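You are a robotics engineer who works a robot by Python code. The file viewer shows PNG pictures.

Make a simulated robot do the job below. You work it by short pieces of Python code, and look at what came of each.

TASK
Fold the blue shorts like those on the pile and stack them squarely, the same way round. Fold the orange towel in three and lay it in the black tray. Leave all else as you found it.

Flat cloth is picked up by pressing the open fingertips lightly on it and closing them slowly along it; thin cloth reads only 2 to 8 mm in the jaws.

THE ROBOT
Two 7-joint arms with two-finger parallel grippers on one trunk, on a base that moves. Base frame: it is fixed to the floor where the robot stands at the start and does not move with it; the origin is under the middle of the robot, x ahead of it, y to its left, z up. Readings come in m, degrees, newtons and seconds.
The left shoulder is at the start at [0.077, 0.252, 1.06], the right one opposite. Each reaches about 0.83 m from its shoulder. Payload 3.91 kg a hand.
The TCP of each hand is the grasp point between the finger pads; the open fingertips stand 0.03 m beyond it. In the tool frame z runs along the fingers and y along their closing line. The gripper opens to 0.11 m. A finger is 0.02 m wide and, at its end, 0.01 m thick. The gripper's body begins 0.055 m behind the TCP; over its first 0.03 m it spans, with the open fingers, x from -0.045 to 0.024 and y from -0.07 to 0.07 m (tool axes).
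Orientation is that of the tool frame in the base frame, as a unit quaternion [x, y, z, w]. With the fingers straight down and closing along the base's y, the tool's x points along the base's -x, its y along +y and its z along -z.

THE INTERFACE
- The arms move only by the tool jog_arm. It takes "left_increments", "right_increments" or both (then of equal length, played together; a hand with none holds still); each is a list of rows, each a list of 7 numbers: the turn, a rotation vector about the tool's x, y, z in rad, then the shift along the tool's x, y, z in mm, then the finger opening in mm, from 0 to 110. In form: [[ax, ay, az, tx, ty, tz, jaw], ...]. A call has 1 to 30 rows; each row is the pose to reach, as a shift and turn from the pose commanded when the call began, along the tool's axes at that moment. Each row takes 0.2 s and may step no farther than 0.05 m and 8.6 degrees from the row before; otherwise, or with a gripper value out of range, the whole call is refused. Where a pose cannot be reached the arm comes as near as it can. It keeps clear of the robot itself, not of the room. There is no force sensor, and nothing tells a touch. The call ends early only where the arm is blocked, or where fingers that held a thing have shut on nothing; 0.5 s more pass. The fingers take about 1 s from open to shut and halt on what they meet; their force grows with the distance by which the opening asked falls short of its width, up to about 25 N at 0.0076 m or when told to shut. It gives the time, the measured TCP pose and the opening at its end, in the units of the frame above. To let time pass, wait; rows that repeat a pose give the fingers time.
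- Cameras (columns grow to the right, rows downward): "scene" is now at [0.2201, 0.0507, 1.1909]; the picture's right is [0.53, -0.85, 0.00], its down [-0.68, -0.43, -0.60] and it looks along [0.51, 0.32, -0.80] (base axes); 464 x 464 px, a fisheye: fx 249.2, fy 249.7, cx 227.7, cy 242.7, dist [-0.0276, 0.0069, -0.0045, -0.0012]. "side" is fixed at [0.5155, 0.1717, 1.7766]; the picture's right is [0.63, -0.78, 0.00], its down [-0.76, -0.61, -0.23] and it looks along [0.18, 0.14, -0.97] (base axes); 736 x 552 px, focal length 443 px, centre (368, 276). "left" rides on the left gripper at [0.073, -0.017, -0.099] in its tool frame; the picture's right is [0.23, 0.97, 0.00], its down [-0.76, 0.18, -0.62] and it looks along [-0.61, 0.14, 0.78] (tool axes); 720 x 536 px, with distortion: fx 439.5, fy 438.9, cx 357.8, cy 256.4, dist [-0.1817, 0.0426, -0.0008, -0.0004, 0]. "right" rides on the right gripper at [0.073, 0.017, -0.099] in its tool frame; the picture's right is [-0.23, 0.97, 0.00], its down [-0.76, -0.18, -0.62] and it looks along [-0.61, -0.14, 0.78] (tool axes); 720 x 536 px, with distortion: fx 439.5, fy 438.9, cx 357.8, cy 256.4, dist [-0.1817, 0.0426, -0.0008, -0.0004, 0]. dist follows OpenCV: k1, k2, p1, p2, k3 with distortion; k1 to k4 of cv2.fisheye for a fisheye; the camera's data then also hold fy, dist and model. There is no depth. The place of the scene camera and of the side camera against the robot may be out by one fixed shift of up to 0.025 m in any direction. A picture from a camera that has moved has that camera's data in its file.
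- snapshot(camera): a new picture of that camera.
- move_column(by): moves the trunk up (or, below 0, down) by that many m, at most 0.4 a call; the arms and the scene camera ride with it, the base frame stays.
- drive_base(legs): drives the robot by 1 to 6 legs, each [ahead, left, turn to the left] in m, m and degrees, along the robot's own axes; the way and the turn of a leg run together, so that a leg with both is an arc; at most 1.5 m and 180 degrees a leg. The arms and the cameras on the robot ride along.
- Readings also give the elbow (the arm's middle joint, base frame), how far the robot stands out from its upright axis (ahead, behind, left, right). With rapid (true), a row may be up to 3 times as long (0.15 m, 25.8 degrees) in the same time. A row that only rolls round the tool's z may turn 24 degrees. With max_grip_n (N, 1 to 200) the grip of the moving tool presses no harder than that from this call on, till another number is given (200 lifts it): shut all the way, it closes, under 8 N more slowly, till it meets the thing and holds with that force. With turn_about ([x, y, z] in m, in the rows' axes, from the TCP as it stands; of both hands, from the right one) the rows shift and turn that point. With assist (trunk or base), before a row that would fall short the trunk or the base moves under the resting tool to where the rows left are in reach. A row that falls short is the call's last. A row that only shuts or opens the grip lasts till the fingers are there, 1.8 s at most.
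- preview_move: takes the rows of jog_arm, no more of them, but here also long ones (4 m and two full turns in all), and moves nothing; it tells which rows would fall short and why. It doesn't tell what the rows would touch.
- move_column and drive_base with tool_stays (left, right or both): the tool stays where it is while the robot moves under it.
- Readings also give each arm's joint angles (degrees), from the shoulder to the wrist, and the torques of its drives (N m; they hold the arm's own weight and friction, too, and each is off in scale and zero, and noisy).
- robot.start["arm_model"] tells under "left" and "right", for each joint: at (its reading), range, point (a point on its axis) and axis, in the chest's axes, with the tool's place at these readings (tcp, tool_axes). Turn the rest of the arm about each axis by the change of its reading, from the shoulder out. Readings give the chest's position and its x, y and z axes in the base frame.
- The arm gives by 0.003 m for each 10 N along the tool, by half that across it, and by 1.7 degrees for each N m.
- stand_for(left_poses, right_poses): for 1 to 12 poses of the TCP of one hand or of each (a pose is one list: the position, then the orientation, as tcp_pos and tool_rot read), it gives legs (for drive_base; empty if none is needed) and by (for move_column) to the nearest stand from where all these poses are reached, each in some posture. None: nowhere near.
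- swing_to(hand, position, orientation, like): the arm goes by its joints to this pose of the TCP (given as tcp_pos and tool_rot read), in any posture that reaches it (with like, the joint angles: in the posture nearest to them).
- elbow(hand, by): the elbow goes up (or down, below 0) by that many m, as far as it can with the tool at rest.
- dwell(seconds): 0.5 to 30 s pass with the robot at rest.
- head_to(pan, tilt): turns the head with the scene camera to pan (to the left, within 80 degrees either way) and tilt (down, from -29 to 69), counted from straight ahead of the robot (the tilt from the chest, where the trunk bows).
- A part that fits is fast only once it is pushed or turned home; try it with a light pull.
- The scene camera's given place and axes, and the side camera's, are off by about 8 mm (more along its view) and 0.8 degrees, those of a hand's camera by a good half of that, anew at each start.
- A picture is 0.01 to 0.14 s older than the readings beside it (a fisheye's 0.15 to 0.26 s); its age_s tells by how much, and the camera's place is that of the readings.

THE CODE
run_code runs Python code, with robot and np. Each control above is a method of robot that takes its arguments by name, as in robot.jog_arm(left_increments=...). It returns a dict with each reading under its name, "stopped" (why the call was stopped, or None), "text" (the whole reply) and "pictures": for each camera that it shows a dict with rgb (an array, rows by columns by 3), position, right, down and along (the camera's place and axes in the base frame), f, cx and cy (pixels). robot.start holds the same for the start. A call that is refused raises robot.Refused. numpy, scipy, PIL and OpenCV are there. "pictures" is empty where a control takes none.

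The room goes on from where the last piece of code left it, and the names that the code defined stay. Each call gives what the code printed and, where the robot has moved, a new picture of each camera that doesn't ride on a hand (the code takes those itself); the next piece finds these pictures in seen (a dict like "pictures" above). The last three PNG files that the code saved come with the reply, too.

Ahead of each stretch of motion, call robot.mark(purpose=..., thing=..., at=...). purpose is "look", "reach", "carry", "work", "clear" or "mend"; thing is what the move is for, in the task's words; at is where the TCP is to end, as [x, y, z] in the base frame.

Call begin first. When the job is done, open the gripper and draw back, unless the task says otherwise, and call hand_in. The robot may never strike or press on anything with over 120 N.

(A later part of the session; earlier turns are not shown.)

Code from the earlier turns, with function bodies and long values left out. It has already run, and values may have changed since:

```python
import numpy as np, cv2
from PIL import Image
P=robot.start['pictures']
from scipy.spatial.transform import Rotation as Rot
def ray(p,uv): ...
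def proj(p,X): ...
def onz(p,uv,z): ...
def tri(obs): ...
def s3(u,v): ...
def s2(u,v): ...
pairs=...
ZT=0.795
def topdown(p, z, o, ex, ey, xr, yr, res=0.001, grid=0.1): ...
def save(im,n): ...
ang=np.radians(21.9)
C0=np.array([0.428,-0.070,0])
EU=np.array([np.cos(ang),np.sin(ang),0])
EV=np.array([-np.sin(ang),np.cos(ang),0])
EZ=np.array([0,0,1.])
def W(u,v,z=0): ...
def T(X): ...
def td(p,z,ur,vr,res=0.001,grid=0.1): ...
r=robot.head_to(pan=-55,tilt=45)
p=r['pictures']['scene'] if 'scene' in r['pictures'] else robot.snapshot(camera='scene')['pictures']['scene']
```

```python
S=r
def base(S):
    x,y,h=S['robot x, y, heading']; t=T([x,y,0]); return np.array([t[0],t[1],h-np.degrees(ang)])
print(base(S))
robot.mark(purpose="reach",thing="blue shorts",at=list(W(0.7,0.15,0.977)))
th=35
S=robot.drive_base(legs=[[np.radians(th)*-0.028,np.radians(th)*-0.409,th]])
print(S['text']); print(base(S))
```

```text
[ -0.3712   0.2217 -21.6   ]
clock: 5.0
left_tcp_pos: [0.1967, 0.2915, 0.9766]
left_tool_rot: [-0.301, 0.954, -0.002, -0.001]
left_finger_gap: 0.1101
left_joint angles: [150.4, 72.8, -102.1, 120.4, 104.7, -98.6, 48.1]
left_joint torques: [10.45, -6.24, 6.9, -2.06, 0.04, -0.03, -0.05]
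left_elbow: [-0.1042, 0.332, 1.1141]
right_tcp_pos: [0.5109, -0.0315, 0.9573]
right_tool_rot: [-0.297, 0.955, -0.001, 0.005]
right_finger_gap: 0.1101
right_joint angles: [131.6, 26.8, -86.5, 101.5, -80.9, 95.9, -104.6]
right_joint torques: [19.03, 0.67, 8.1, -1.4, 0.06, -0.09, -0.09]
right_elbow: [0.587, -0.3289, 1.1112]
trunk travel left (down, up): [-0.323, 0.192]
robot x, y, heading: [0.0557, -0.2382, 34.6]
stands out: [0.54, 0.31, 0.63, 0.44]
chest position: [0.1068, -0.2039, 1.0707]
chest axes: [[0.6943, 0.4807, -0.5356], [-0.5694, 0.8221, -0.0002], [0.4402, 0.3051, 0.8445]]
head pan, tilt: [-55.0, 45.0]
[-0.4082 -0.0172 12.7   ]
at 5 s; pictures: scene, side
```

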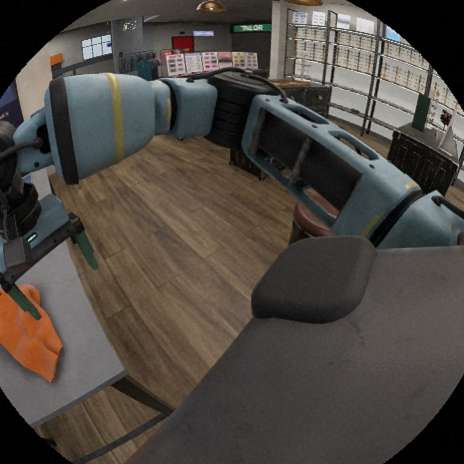

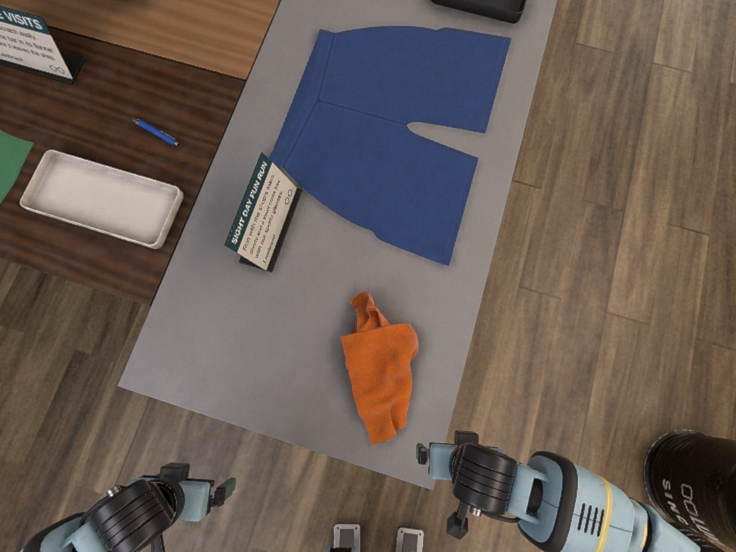

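```python
side0=seen['side']
def leg(cur,tgt):
    d=np.array(tgt[:2])-np.array(cur[:2]); h=np.radians(cur[2]); th=np.radians(tgt[2]-cur[2])
    a=-(h+th/2); R=np.array([[np.cos(a),-np.sin(a)],[np.sin(a),np.cos(a)]])
    k=1 if abs(th)<1e-6 else (th/2)/np.sin(th/2)
    v=R@d*k
    return [float(v[0]),float(v[1]),float(np.degrees(th))]
b=base(S)
legs=[leg(b,[0.0,-0.38,90]),leg([0.0,-0.38,90],[0.98,-0.33,90])]
print(legs)
robot.mark(purpose="reach",thing="blue shorts",at=list(W(0.63,0.09,0.977)))
S=robot.drive_base(legs=legs)
print(S['stopped'],base(S))
robot.mark(purpose="look",thing="pile",at=list(S['right_tcp_pos']))
S=robot.head_to(pan=-15,tilt=42)
print(S['text'])
```

```text
[[-0.030686729223855402, -0.5890294942086663, 77.3], [0.05000000000000005, -0.98, 0.0]]
None [ 0.9788 -0.317  90.4   ]
clock: 20.7
left_tcp_pos: [0.9679, 0.251, 0.9765]
left_tool_rot: [0.831, -0.556, 0.002, 0.0]
left_finger_gap: 0.1101
left_joint angles: [150.4, 72.8, -102.1, 120.4, 104.7, -98.6, 48.1]
left_joint torques: [10.88, -5.79, 7.22, -1.93, -0.02, -0.06, -0.03]
left_elbow: [0.8631, -0.035, 1.1139]
right_tcp_pos: [1.3509, 0.4881, 0.9573]
right_tool_rot: [0.83, -0.558, -0.002, -0.003]
right_finger_gap: 0.1101
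right_joint angles: [131.6, 26.8, -86.5, 101.5, -80.9, 95.9, -104.6]
right_joint torques: [18.96, 0.86, 8.76, -1.46, 0.0, -0.04, -0.09]
right_elbow: [1.657, 0.4981, 1.1109]
trunk travel left (down, up): [-0.323, 0.192]
robot x, y, heading: [1.4545, 0.0011, 112.3]
stands out: [0.54, 0.31, 0.63, 0.44]
chest position: [1.4325, 0.0565, 1.0706]
chest axes: [[-0.3201, 0.7814, -0.5357], [-0.9253, -0.3791, 0.0], [-0.2031, 0.4957, 0.8444]]
head pan, tilt: [-15.0, 42.0]
at 21 s; pictures: scene, side
```

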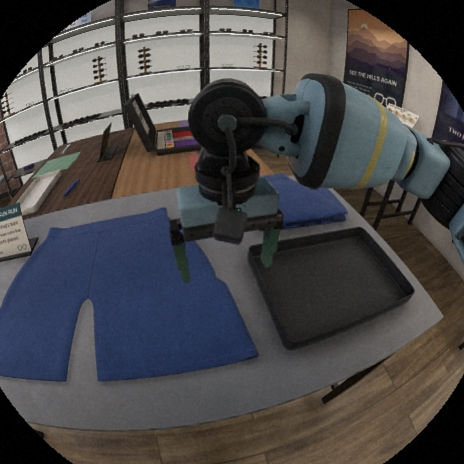

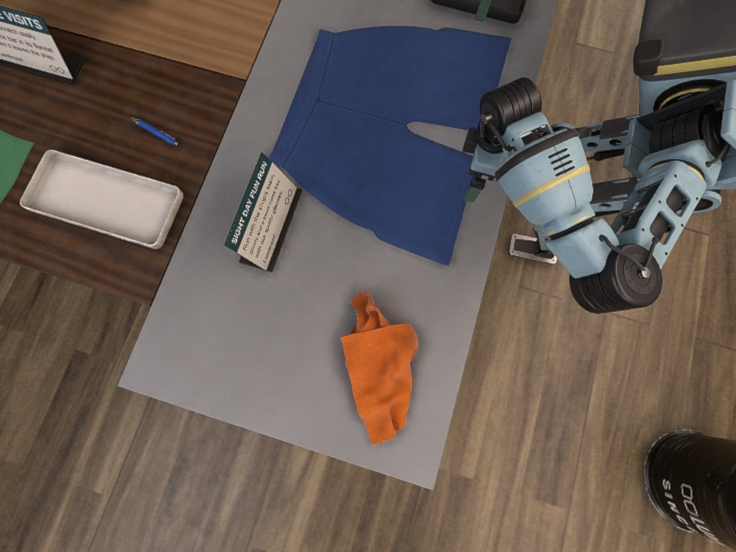

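```python
def snap(c): return robot.snapshot(camera=c)['pictures'][c]
def big(p,n,k=2,box=None):
    im=p['rgb']
    if box: im=im[box[1]:box[3],box[0]:box[2]]
    save(np.array(Image.fromarray(im).resize((int(im.shape[1]*k),int(im.shape[0]*k)),Image.LANCZOS)),n)
sc1=seen['scene']
big(sc1,'a.png',3)
save(td(sc1,ZT,(0.4,1.7),(-0.1,0.8),0.001),'b.png')
save(td(side0,ZT,(-0.05,1.3),(-0.1,0.8),0.001),'c.png')
print(T(sc1['position']))
```

```text
[ 1.0064 -0.0719  1.211 ]
at 21 s; pictures: a.png, b.png, c.png
```

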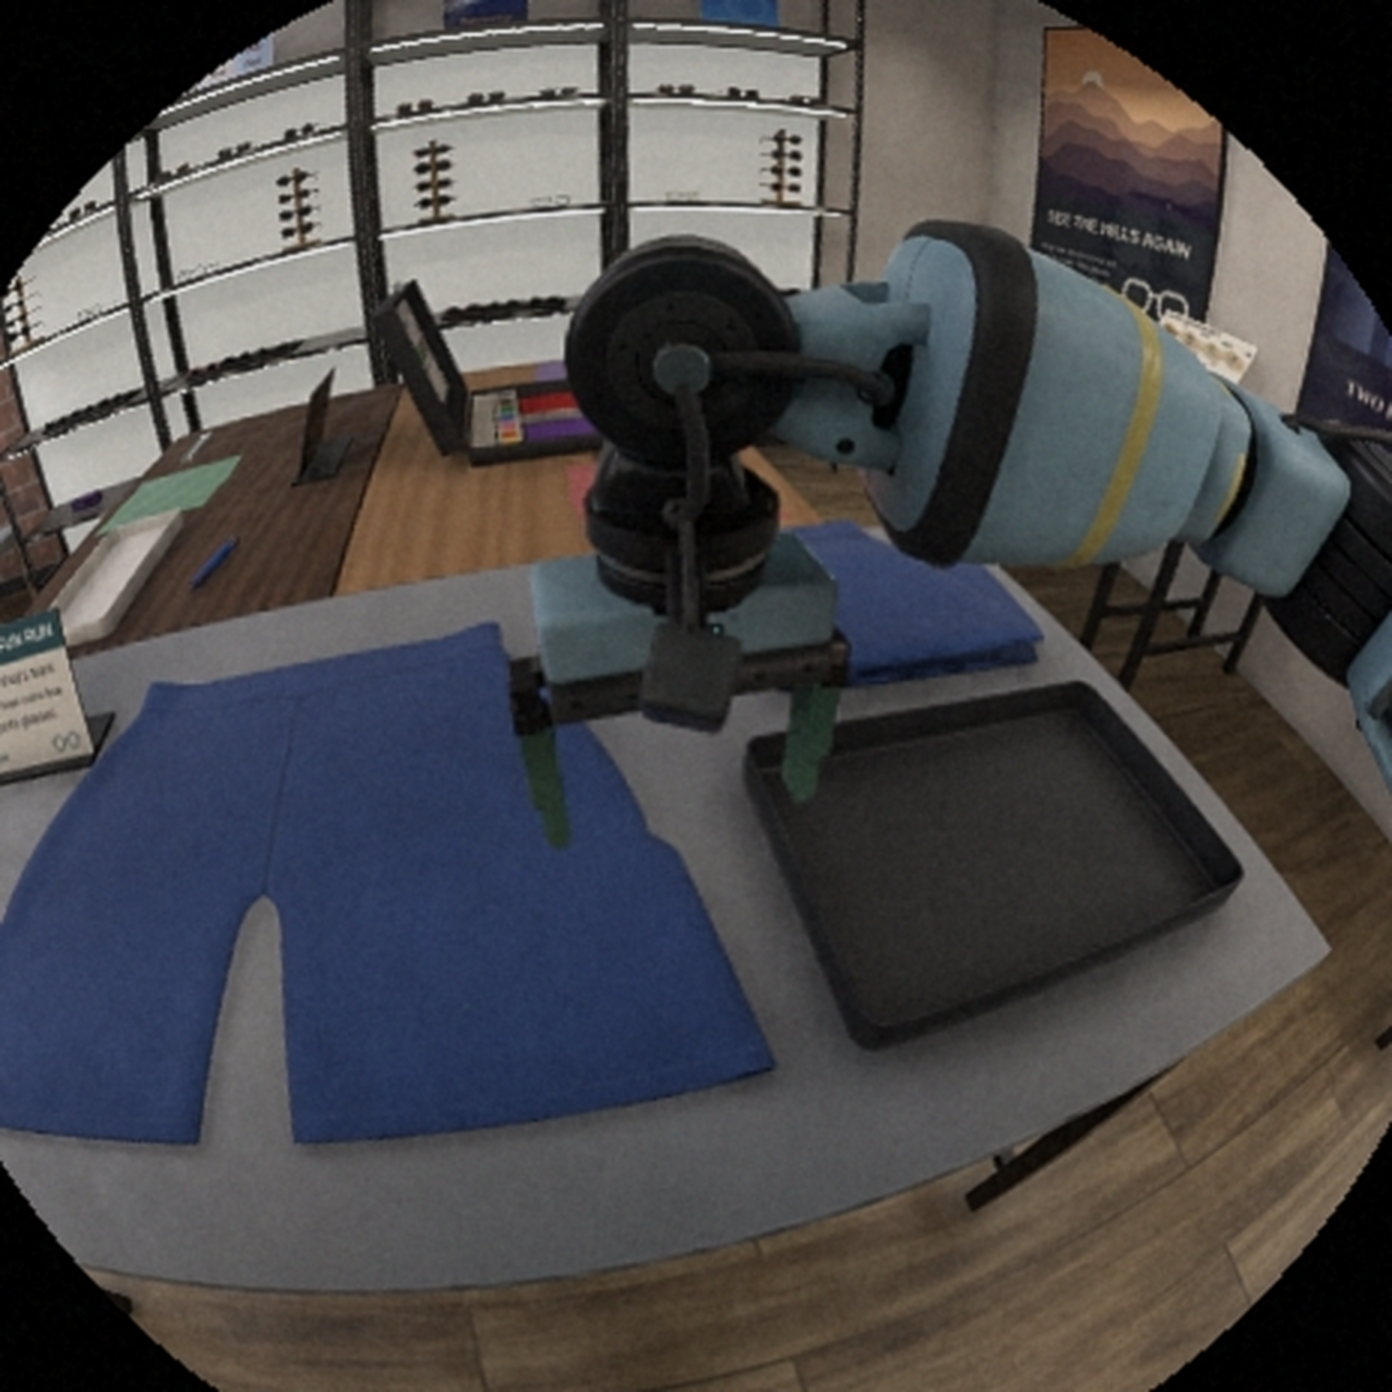

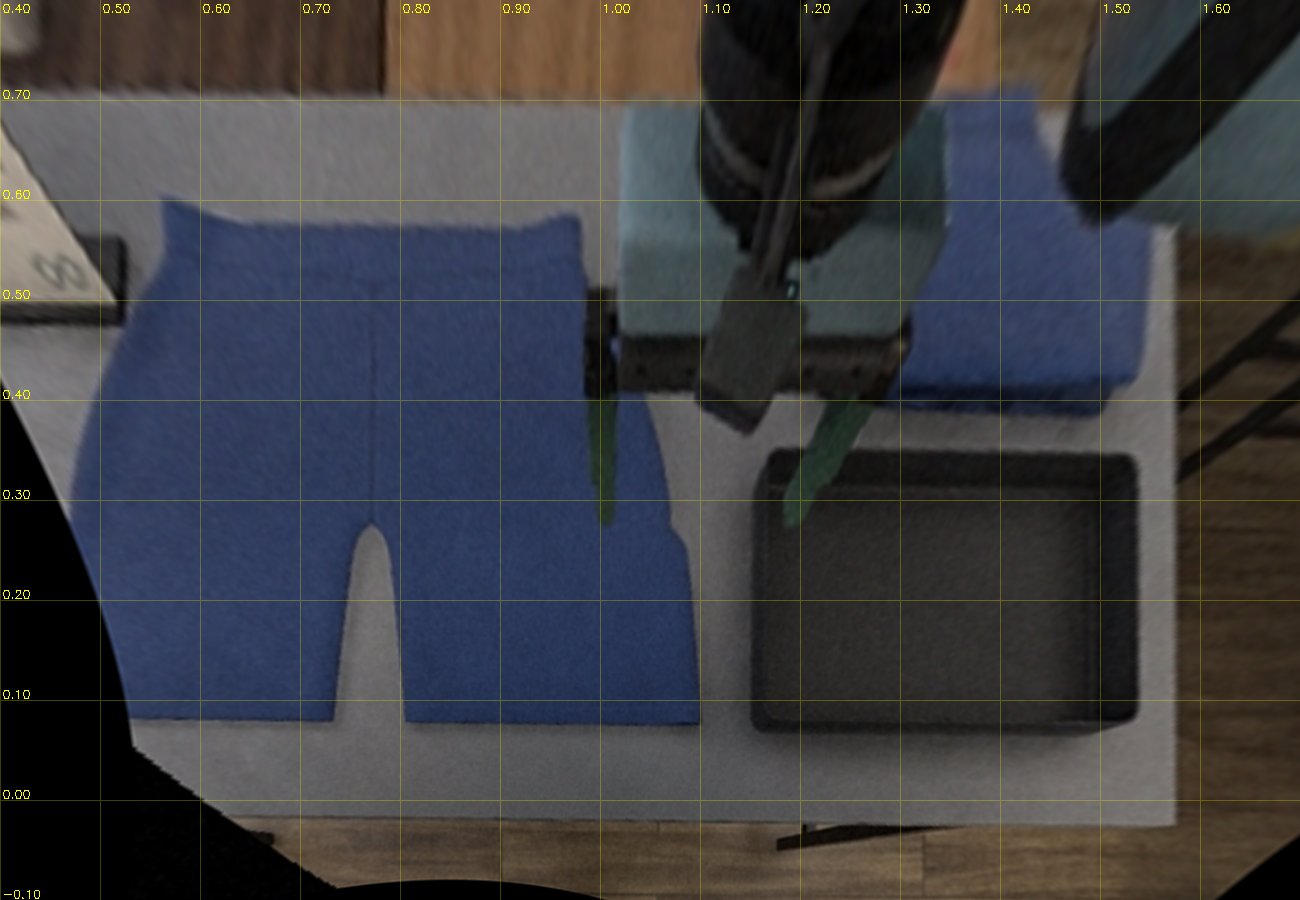

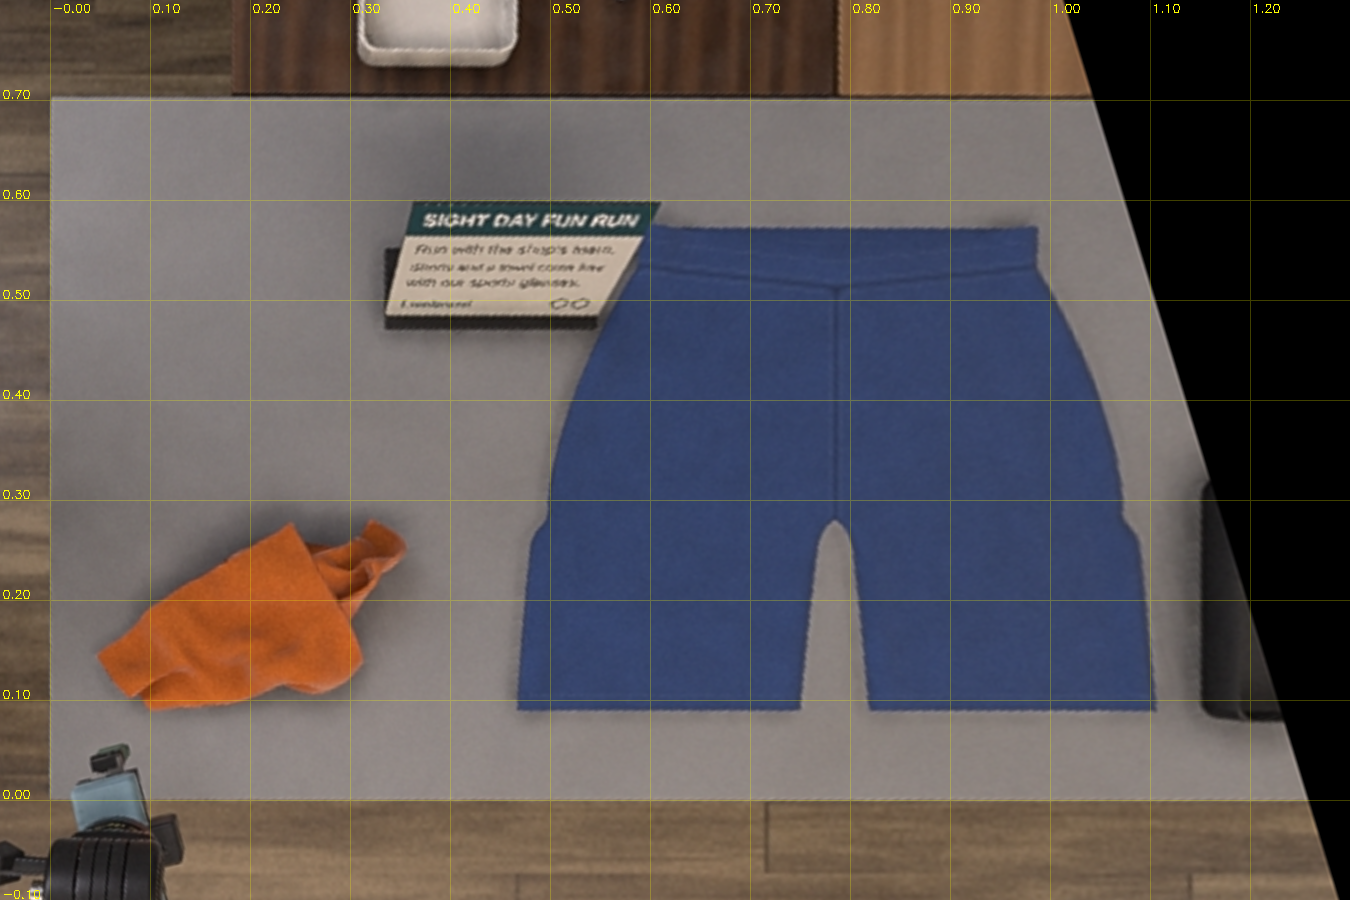

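```python
from scipy.spatial.transform import Slerp
RT=np.stack([EU,EV,EZ],1)   # table->base
R0=np.array([[-1,0,0],[0,1,0],[0,0,-1.]])
def ori(yaw,tilt=0,roll=0):
    # yaw: direction of tool -x in table frame; tilt: fingers lean toward that direction; roll: fingers lean to its left
    return Rot.from_euler('z',yaw,degrees=True).as_matrix()@Rot.from_euler('y',-tilt,degrees=True).as_matrix()@Rot.from_euler('x',roll,degrees=True).as_matrix()@R0
def meas(h,S_=None):
    S_=S_ or S
    return T(S_[h+'_tcp_pos']), RT.T@Rot.from_quat(S_[h+'_tool_rot']).as_matrix()
CMD={};JAW={'left':110,'right':110}
def sync(hs=('left','right')):
    for h in hs: CMD[h]=meas(h)
sync()
def rows_of(h,poses):
    p0,Rc=CMD[h]; out=[]
    for p,R,j in poses:
        out.append([float(x) for x in list(Rot.from_matrix(Rc.T@R).as_rotvec())+list(Rc.T@(np.array(p)-p0)*1000)+[j]])
    return out
def seg(a,b,n=None,step=0.04,dstep=7.5,ease=False):
    (p0,Ra,j0),(p1,Rb,j1)=a,b
    p0=np.array(p0,float);p1=np.array(p1,float)
    rv=Rot.from_matrix(Ra.T@Rb).as_rotvec()
    if n is None: n=max(1,int(np.ceil(np.linalg.norm(p1-p0)/step)),int(np.ceil(np.degrees(np.linalg.norm(rv))/dstep)))
    out=[]
    for i in range(1,n+1):
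        s=i/n
        out.append((p0+(p1-p0)*s,Ra@Rot.from_rotvec(rv*s).as_matrix(),j0+(j1-j0)*s))
    return out
def cur(h): return (CMD[h][0],CMD[h][1],JAW[h])
def path(h,wps,start=None,**k):
    a=start or cur(h); out=[]
    for b in wps:
        n=b[3] if len(b)>3 else None
        out+=seg(a,b[:3],n=n,**k); a=b[:3]
    return out
def status():
    print('t',S['clock'],'stopped',S['stopped'],'base',base(S),'trunk',S['trunk travel left (down, up)'])
    for h in('left','right'):
        p,R=meas(h); print(h,p,'err',np.round((p-CMD[h][0])*1000,1),round(np.degrees(Rot.from_matrix(R.T@CMD[h][1]).magnitude()),1),'gap',S[h+'_finger_gap'],'q',S[h+'_joint angles'],'elb',T(S[h+'_elbow']))
def pad(L,Rr):
    if L and Rr:
        n=max(len(L),len(Rr)); L=L+[L[-1]]*(n-len(L)); Rr=Rr+[Rr[-1]]*(n-len(Rr))
    return L,Rr
def go(L=None,R=None,quiet=False,**k):
    global S
    L,R=pad(L,R)
    n=len(L or R)
    for i in range(0,n,30):
        kw={}
        if L: kw['left_increments']=rows_of('left',L[i:i+30])
        if R: kw['right_increments']=rows_of('right',R[i:i+30])
        S=robot.jog_arm(**kw,**k)
        if S['stopped']:
            print('STOPPED',S['stopped']); print(S['text']); sync([h for h,x in(('left',L),('right',R)) if x]); status(); return False
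        for h,x in(('left',L),('right',R)):
            if x:
                e=x[i:i+30][-1]; CMD[h]=(np.array(e[0],float),e[1]); JAW[h]=e[2]
    if not quiet: status()
    return True
def prev(L=None,R=None):
    L,R=pad(L,R); kw={}
    if L: kw['left_increments']=rows_of('left',L)
    if R: kw['right_increments']=rows_of('right',R)
    r=robot.preview_move(**kw); print(r['text']); return r
def Wp(p): return [float(x) for x in W(*p)]
def bpose(p,R): return Wp(p)+[float(x) for x in Rot.from_matrix(RT@R).as_quat()]
def mark(purpose,thing,p): robot.mark(purpose=purpose,thing=thing,at=Wp(p))
def campose(h,p,R):
    s=1 if h=='right' else -1
    o=np.array([0.073,0.017*s,-0.099]); Rb=RT@R
    d=dict(P[h]); d['position']=W(*p)+Rb@o
    Rm=Rot.from_quat(robot.start[h+'_tool_rot']).as_matrix()
    for k in('right','down','along'): d[k]=Rb@Rm.T@P[h][k]
    return d
status()
tp=np.array([1.31,0.36,1.02]);tR=ori(90,18)
cp=campose('right',tp,tR); print(T(cp['position']))
print(proj(cp,[W(u,v,0.82) for u in(1.22,1.5) for v in(0.39,0.66)]))
r=prev(R=path('right',[(tp,tR,110)]))
```

```text
t 20.7 stopped None base [ 0.9789 -0.3169 90.4   ] trunk [-0.323, 0.192]
left [0.6207 0.0965 0.9765] err [0. 0. 0.] 0.0 gap 0.1101 q [150.4, 72.8, -102.1, 120.4, 104.7, -98.6, 48.1] elb [ 0.4168 -0.1298  1.1139]
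right [1.0645 0.1736 0.9573] err [0. 0. 0.] 0.0 gap 0.1101 q [131.6, 26.8, -86.5, 101.5, -80.9, 95.9, -104.6] elb [1.3522 0.0687 1.1109]
[1.293  0.26   1.0916]
[[486.4681 -17.1525]
 [484.7776 232.6889]
 [ 89.6943  91.2937]
 [242.3398 277.0966]]
every row is in reach
at 21 s; pictures: scene, side
```

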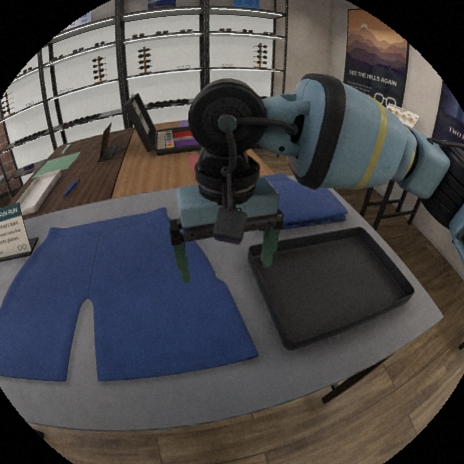

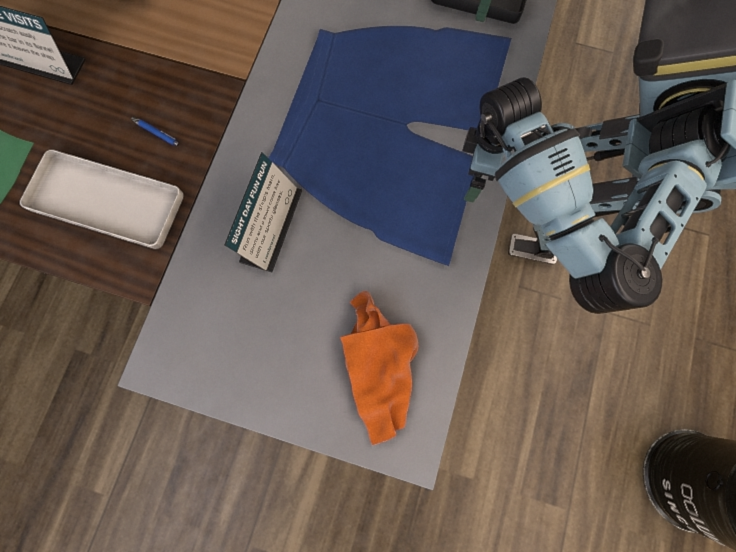

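```python
tp=np.array([1.245,0.335,1.01]);tR=ori(72,14)
cp=campose('right',tp,tR); print(T(cp['position']))
print(proj(cp,[W(u,v,0.82) for u in(1.22,1.5) for v in(0.39,0.66)]))
mark('look','pile',tp)
go(R=path('right',[(tp,tR,110)]))
pr1=snap('right'); big(pr1,'a.png',2)
sc2=snap('scene'); big(sc2,'b.png',8,(220,150,380,250))
save(td(pr1,ZT+0.025,(1.1,1.6),(0.3,0.75),0.0005,0.05),'c.png')
```

```text
[1.1995 0.2501 1.0884]
[[417.7572  47.3579]
 [522.4979 257.896 ]
 [132.4258 216.2612]
 [308.0322 333.796 ]]
t 22.6 stopped None base [ 0.9789 -0.3169 90.4   ] trunk [-0.323, 0.192]
left [0.6207 0.0965 0.9764] err [ 0.   0.  -0.1] 0.0 gap 0.1101 q [150.3, 72.8, -102.2, 120.4, 104.6, -98.5, 48.1] elb [ 0.4168 -0.1298  1.1139]
right [1.245  0.3351 1.0101] err [0.  0.1 0.1] 0.4 gap 0.1101 q [135.5, 35.7, -88.3, 74.1, -93.9, 94.5, -124.2] elb [1.3986 0.0425 1.1272]
at 23 s; pictures: scene, side, a.png, b.png, c.png
```

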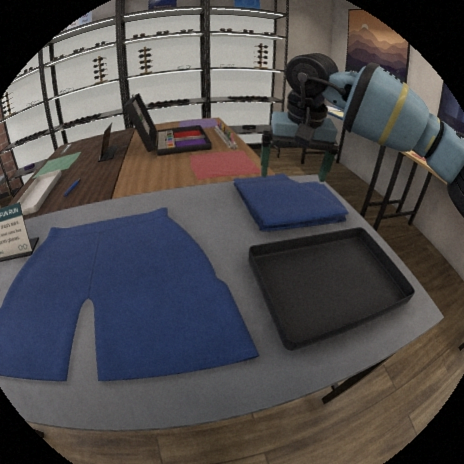

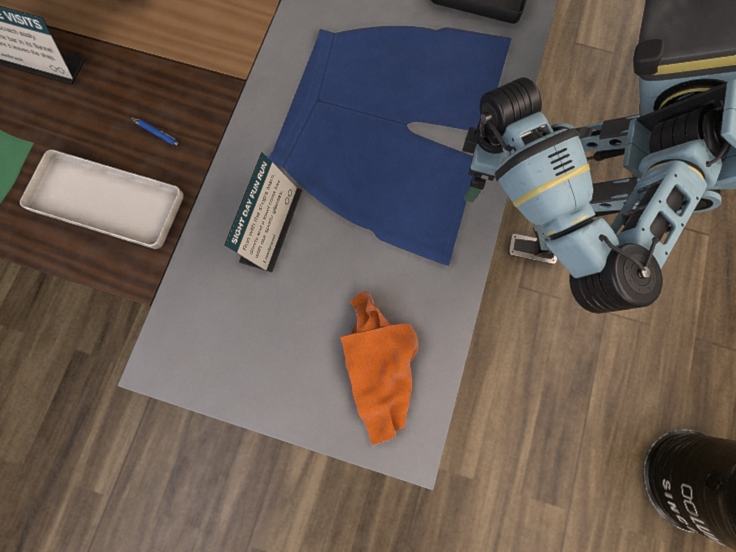

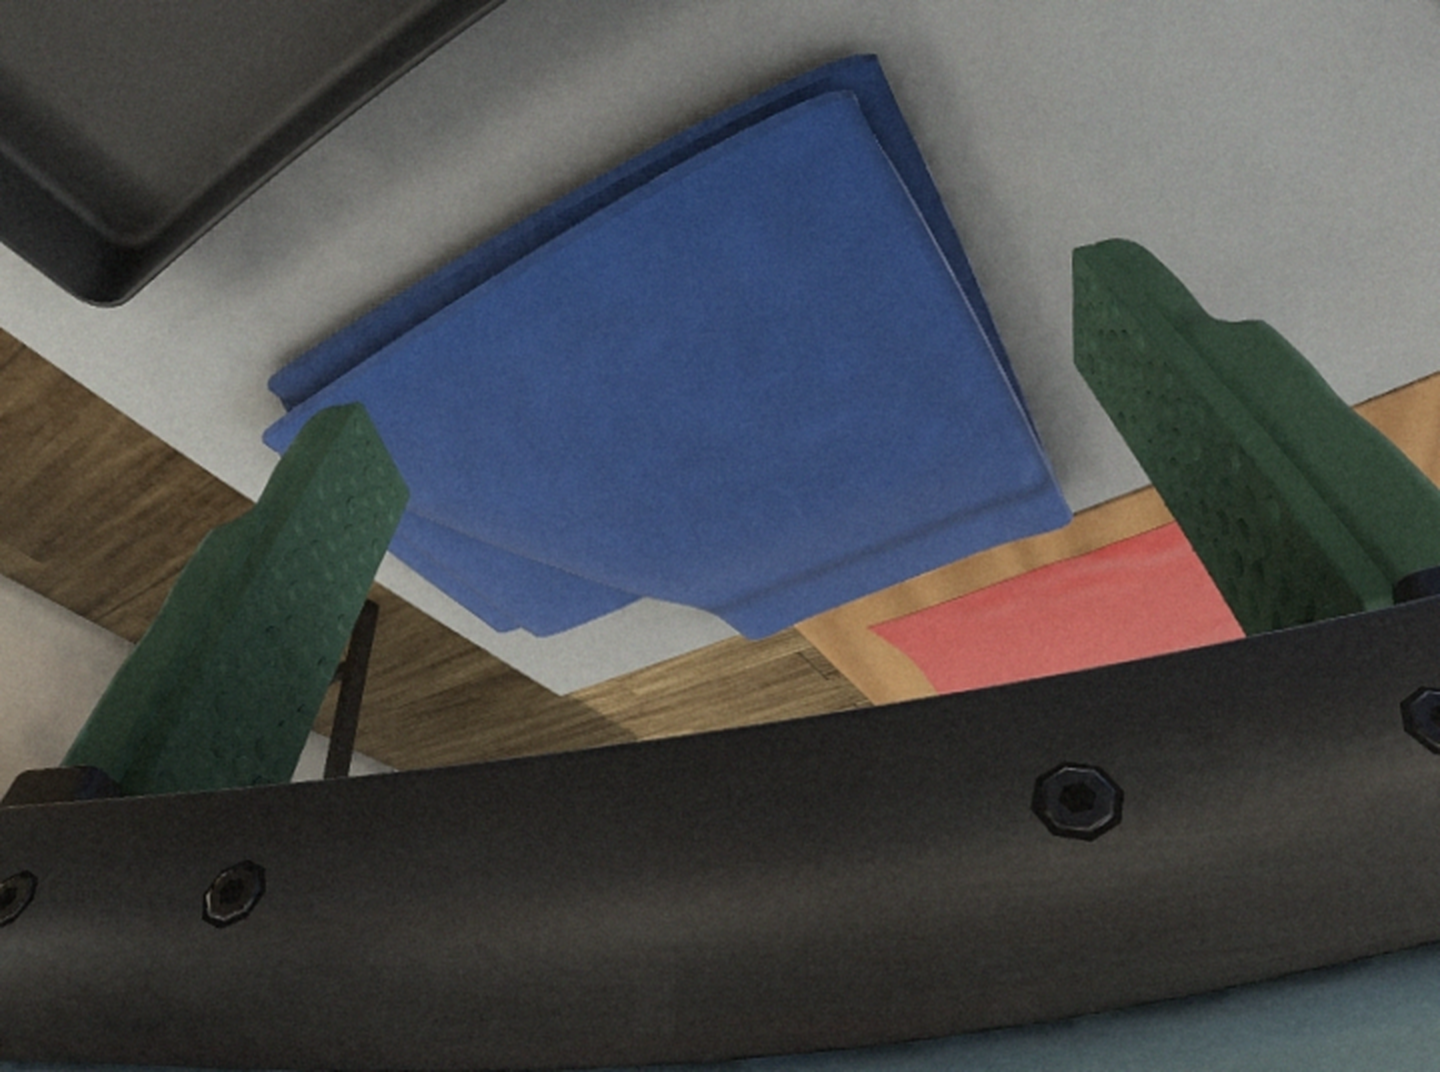

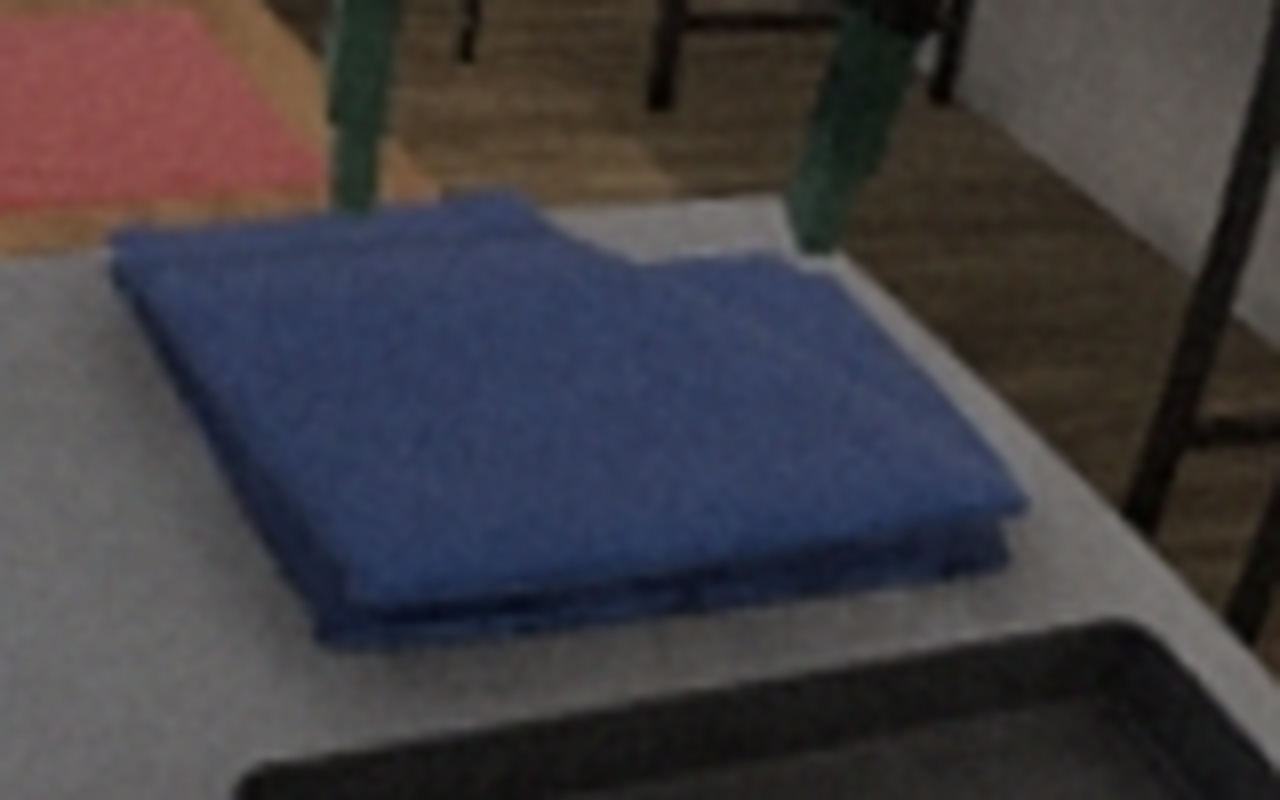

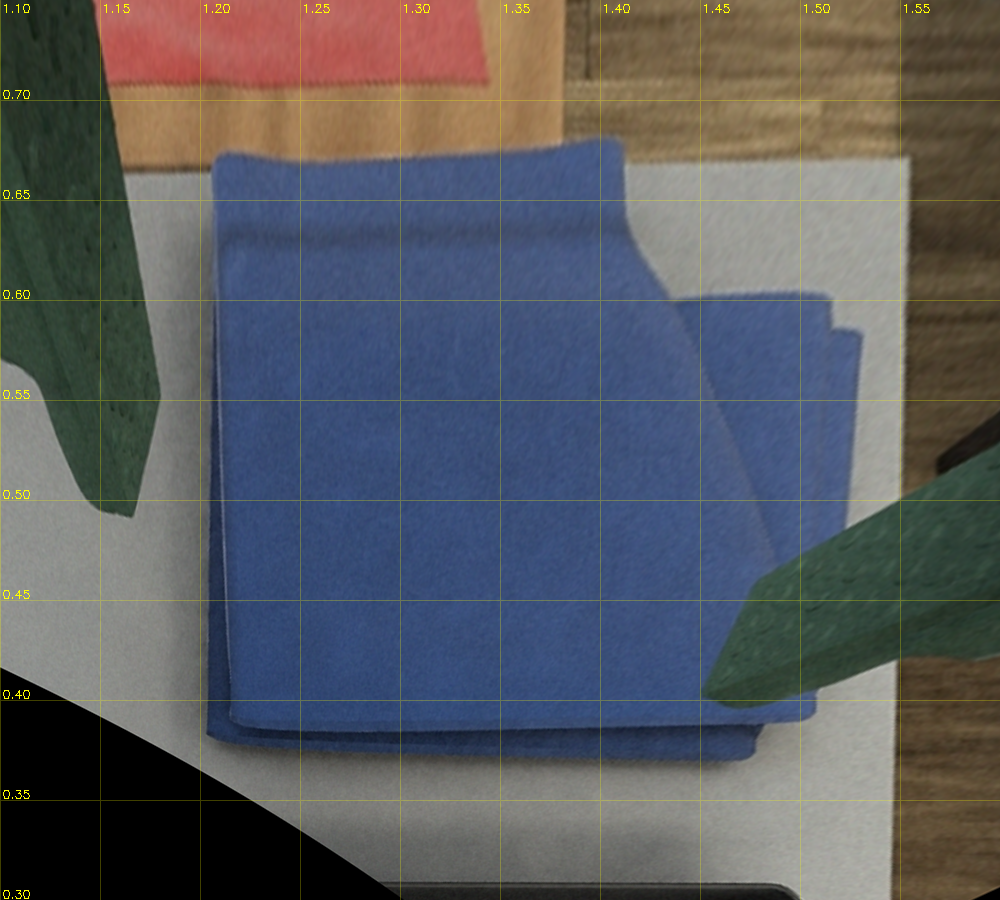

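```python
def s8(u,v,box=(220,150),k=8): return [box[0]+(u+.5)/k-.5,box[1]+(v+.5)/k-.5]
prs={'top near-left':((850,95),(352,590)),'top near-right':((263,438),(1028,503)),'waist left':((1071,518),(110,238)),'waist right':((748,639),(520,192)),'hem top':((540,637),(775,254)),'hem low':((497,631),(835,276)),'low near-left':((874,55),(318,640)),'low near-right':((268,383),(1008,560)),'table corner':((563,695),(783,197))}
for k,(a,b) in prs.items():
    X,e=tri([(pr1,s2(*a)),(sc2,s8(*b))]); print(k,T(X),e, 'z.83',T(onz(pr1,s2(*a),0.83))[0,:2],'z.795',T(onz(pr1,s2(*a),0.795))[0,:2])
sd=seen['side']
im=np.array(Image.fromarray(sd['rgb'][0:330,440:736]).resize((296*4,330*4),Image.LANCZOS))
b=base(S)
for ah,col in((0,(255,0,0)),(0.1,(0,255,0)),(0.2,(0,255,255))):
    for z in(0,0.4,0.6,0.7,0.8,0.9,1.0,1.1):
        uv=proj(sd,[W(b[0]-l,b[1]+ah,z) for l in(0,0.12)]); uv=((uv-[440,0]+.5)*4).astype(int)
        cv2.line(im,tuple(map(int,uv[0])),tuple(map(int,uv[1])),col,1); cv2.putText(im,str(z),tuple(map(int,uv[1])),0,0.5,col,1)
save(im,'a.png')
im=pr1['rgb'].astype(float); im=np.clip((im/255)**0.6*300-30,0,255).astype(np.uint8)
save(np.array(Image.fromarray(im[10:340,110:560][::-1,::-1]).resize((1350,990),Image.LANCZOS)),'b.png')
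```

```text
top near-left [1.2164 0.3829 0.8345] [0.0019, 0.0019] z.83 [1.2153 0.3866] z.795 [1.2175 0.405 ]
top near-right [1.5102 0.3948 0.8157] [0.0001, 0.0001] z.83 [1.4938 0.3872] z.795 [1.5337 0.4057]
waist left [1.2079 0.6349 0.836 ] [0.005, 0.005] z.83 [1.2066 0.6531] z.795 [1.2077 0.7074]
waist right [1.4226 0.6896 0.8083] [0.0051, 0.0051] z.83 [1.4035 0.6615] z.795 [1.4312 0.7169]
hem top [1.5551 0.6491 0.7832] [0.0015, 0.0015] z.83 [1.5024 0.5888] z.795 [1.5434 0.6345]
hem low [1.5843 0.6356 0.7757] [0.0008, 0.0008] z.83 [1.5185 0.5694] z.795 [1.5617 0.6124]
low near-left [1.2057 0.3828 0.8171] [0.0027, 0.0027] z.83 [1.2034 0.3784] z.795 [1.204  0.3956]
low near-right [1.4938 0.3802 0.8015] [0.0001, 0.0001] z.83 [1.4644 0.3674] z.795 [1.5003 0.3832]
table corner [1.724  0.8765 0.6891] [0.0003, 0.0003] z.83 [1.5393 0.6562] z.795 [1.5852 0.711 ]
at 23 s; pictures: a.png, b.png
```

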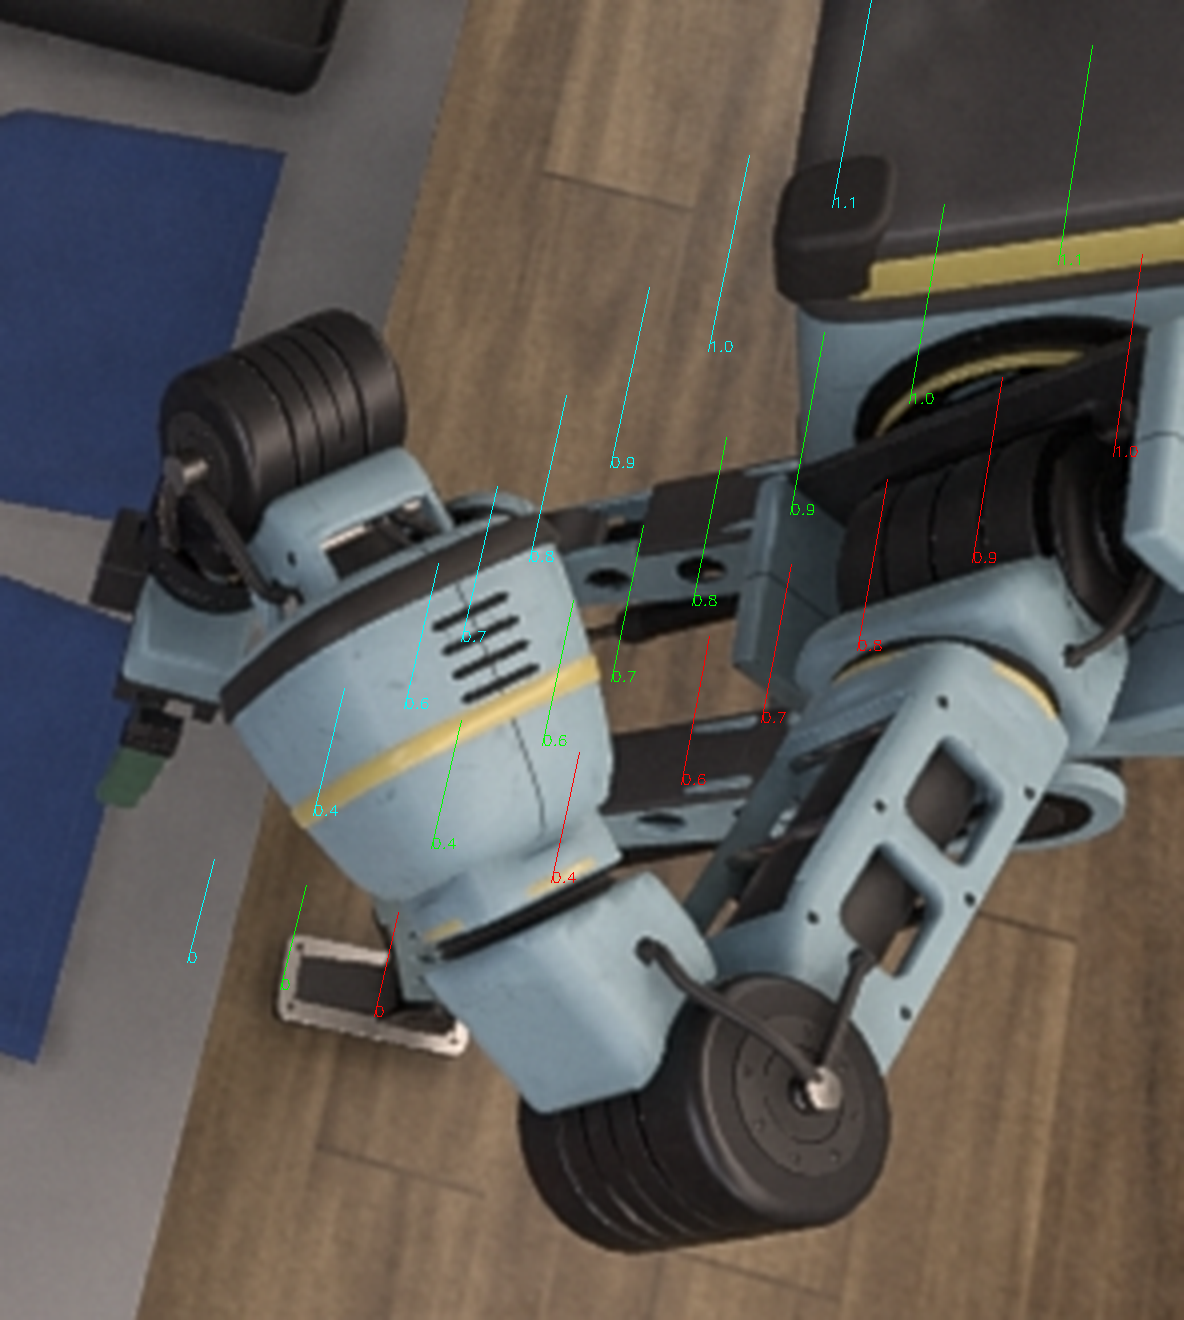

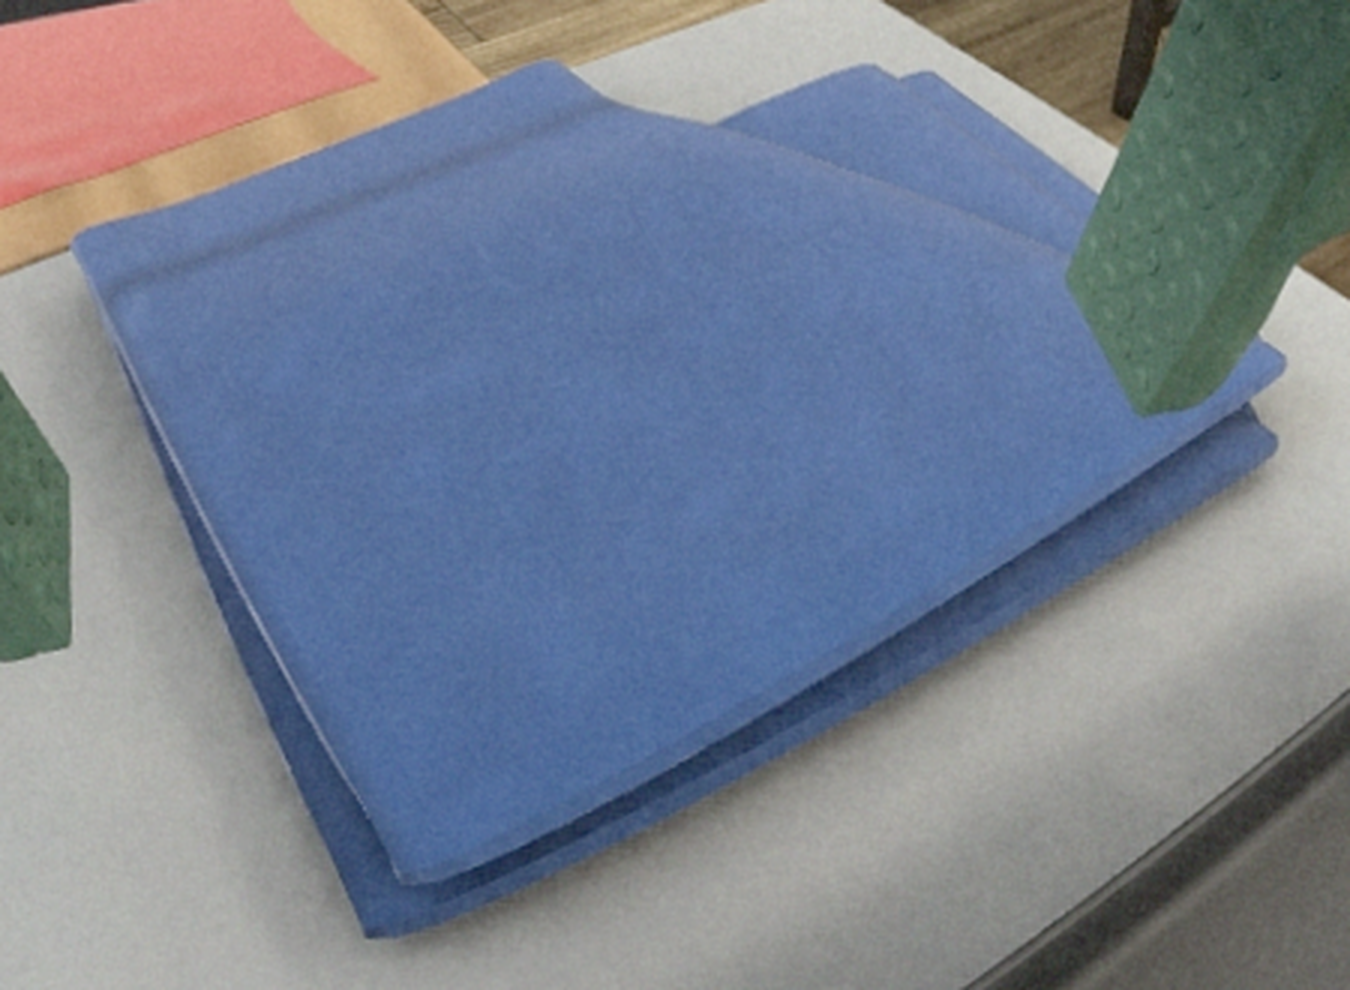

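```python
def avg(c,n=8):
    ps=[snap(c) for i in range(n)]; p=dict(ps[-1]); p['f32']=np.mean([q['rgb'].astype(float) for q in ps],0); p['rgb']=np.round(p['f32']).astype(np.uint8); return p
pa=avg('right',10)
def enh(p,box,k,lo=0,hi=160,flip=True,g=0.8):
    im=p.get('f32',p['rgb'].astype(float))[box[1]:box[3],box[0]:box[2]]
    im=cv2.resize(im,None,fx=k,fy=k,interpolation=cv2.INTER_CUBIC)
    im=(np.clip((im-lo)/(hi-lo),0,1)**g*255).astype(np.uint8)
    return im[::-1,::-1].copy() if flip else im
save(enh(pa,(340,15,500,150),8),'a.png')
save(enh(pa,(120,130,330,330),6),'b.png')
sa=avg('scene',10)
save(enh(sa,(225,165,360,240),10,flip=False,hi=130),'c.png')
print(np.abs(pa['f32']-pr1['rgb']).mean())
```

```text
3.5532657027363186
at 23 s; pictures: a.png, b.png, c.png
```

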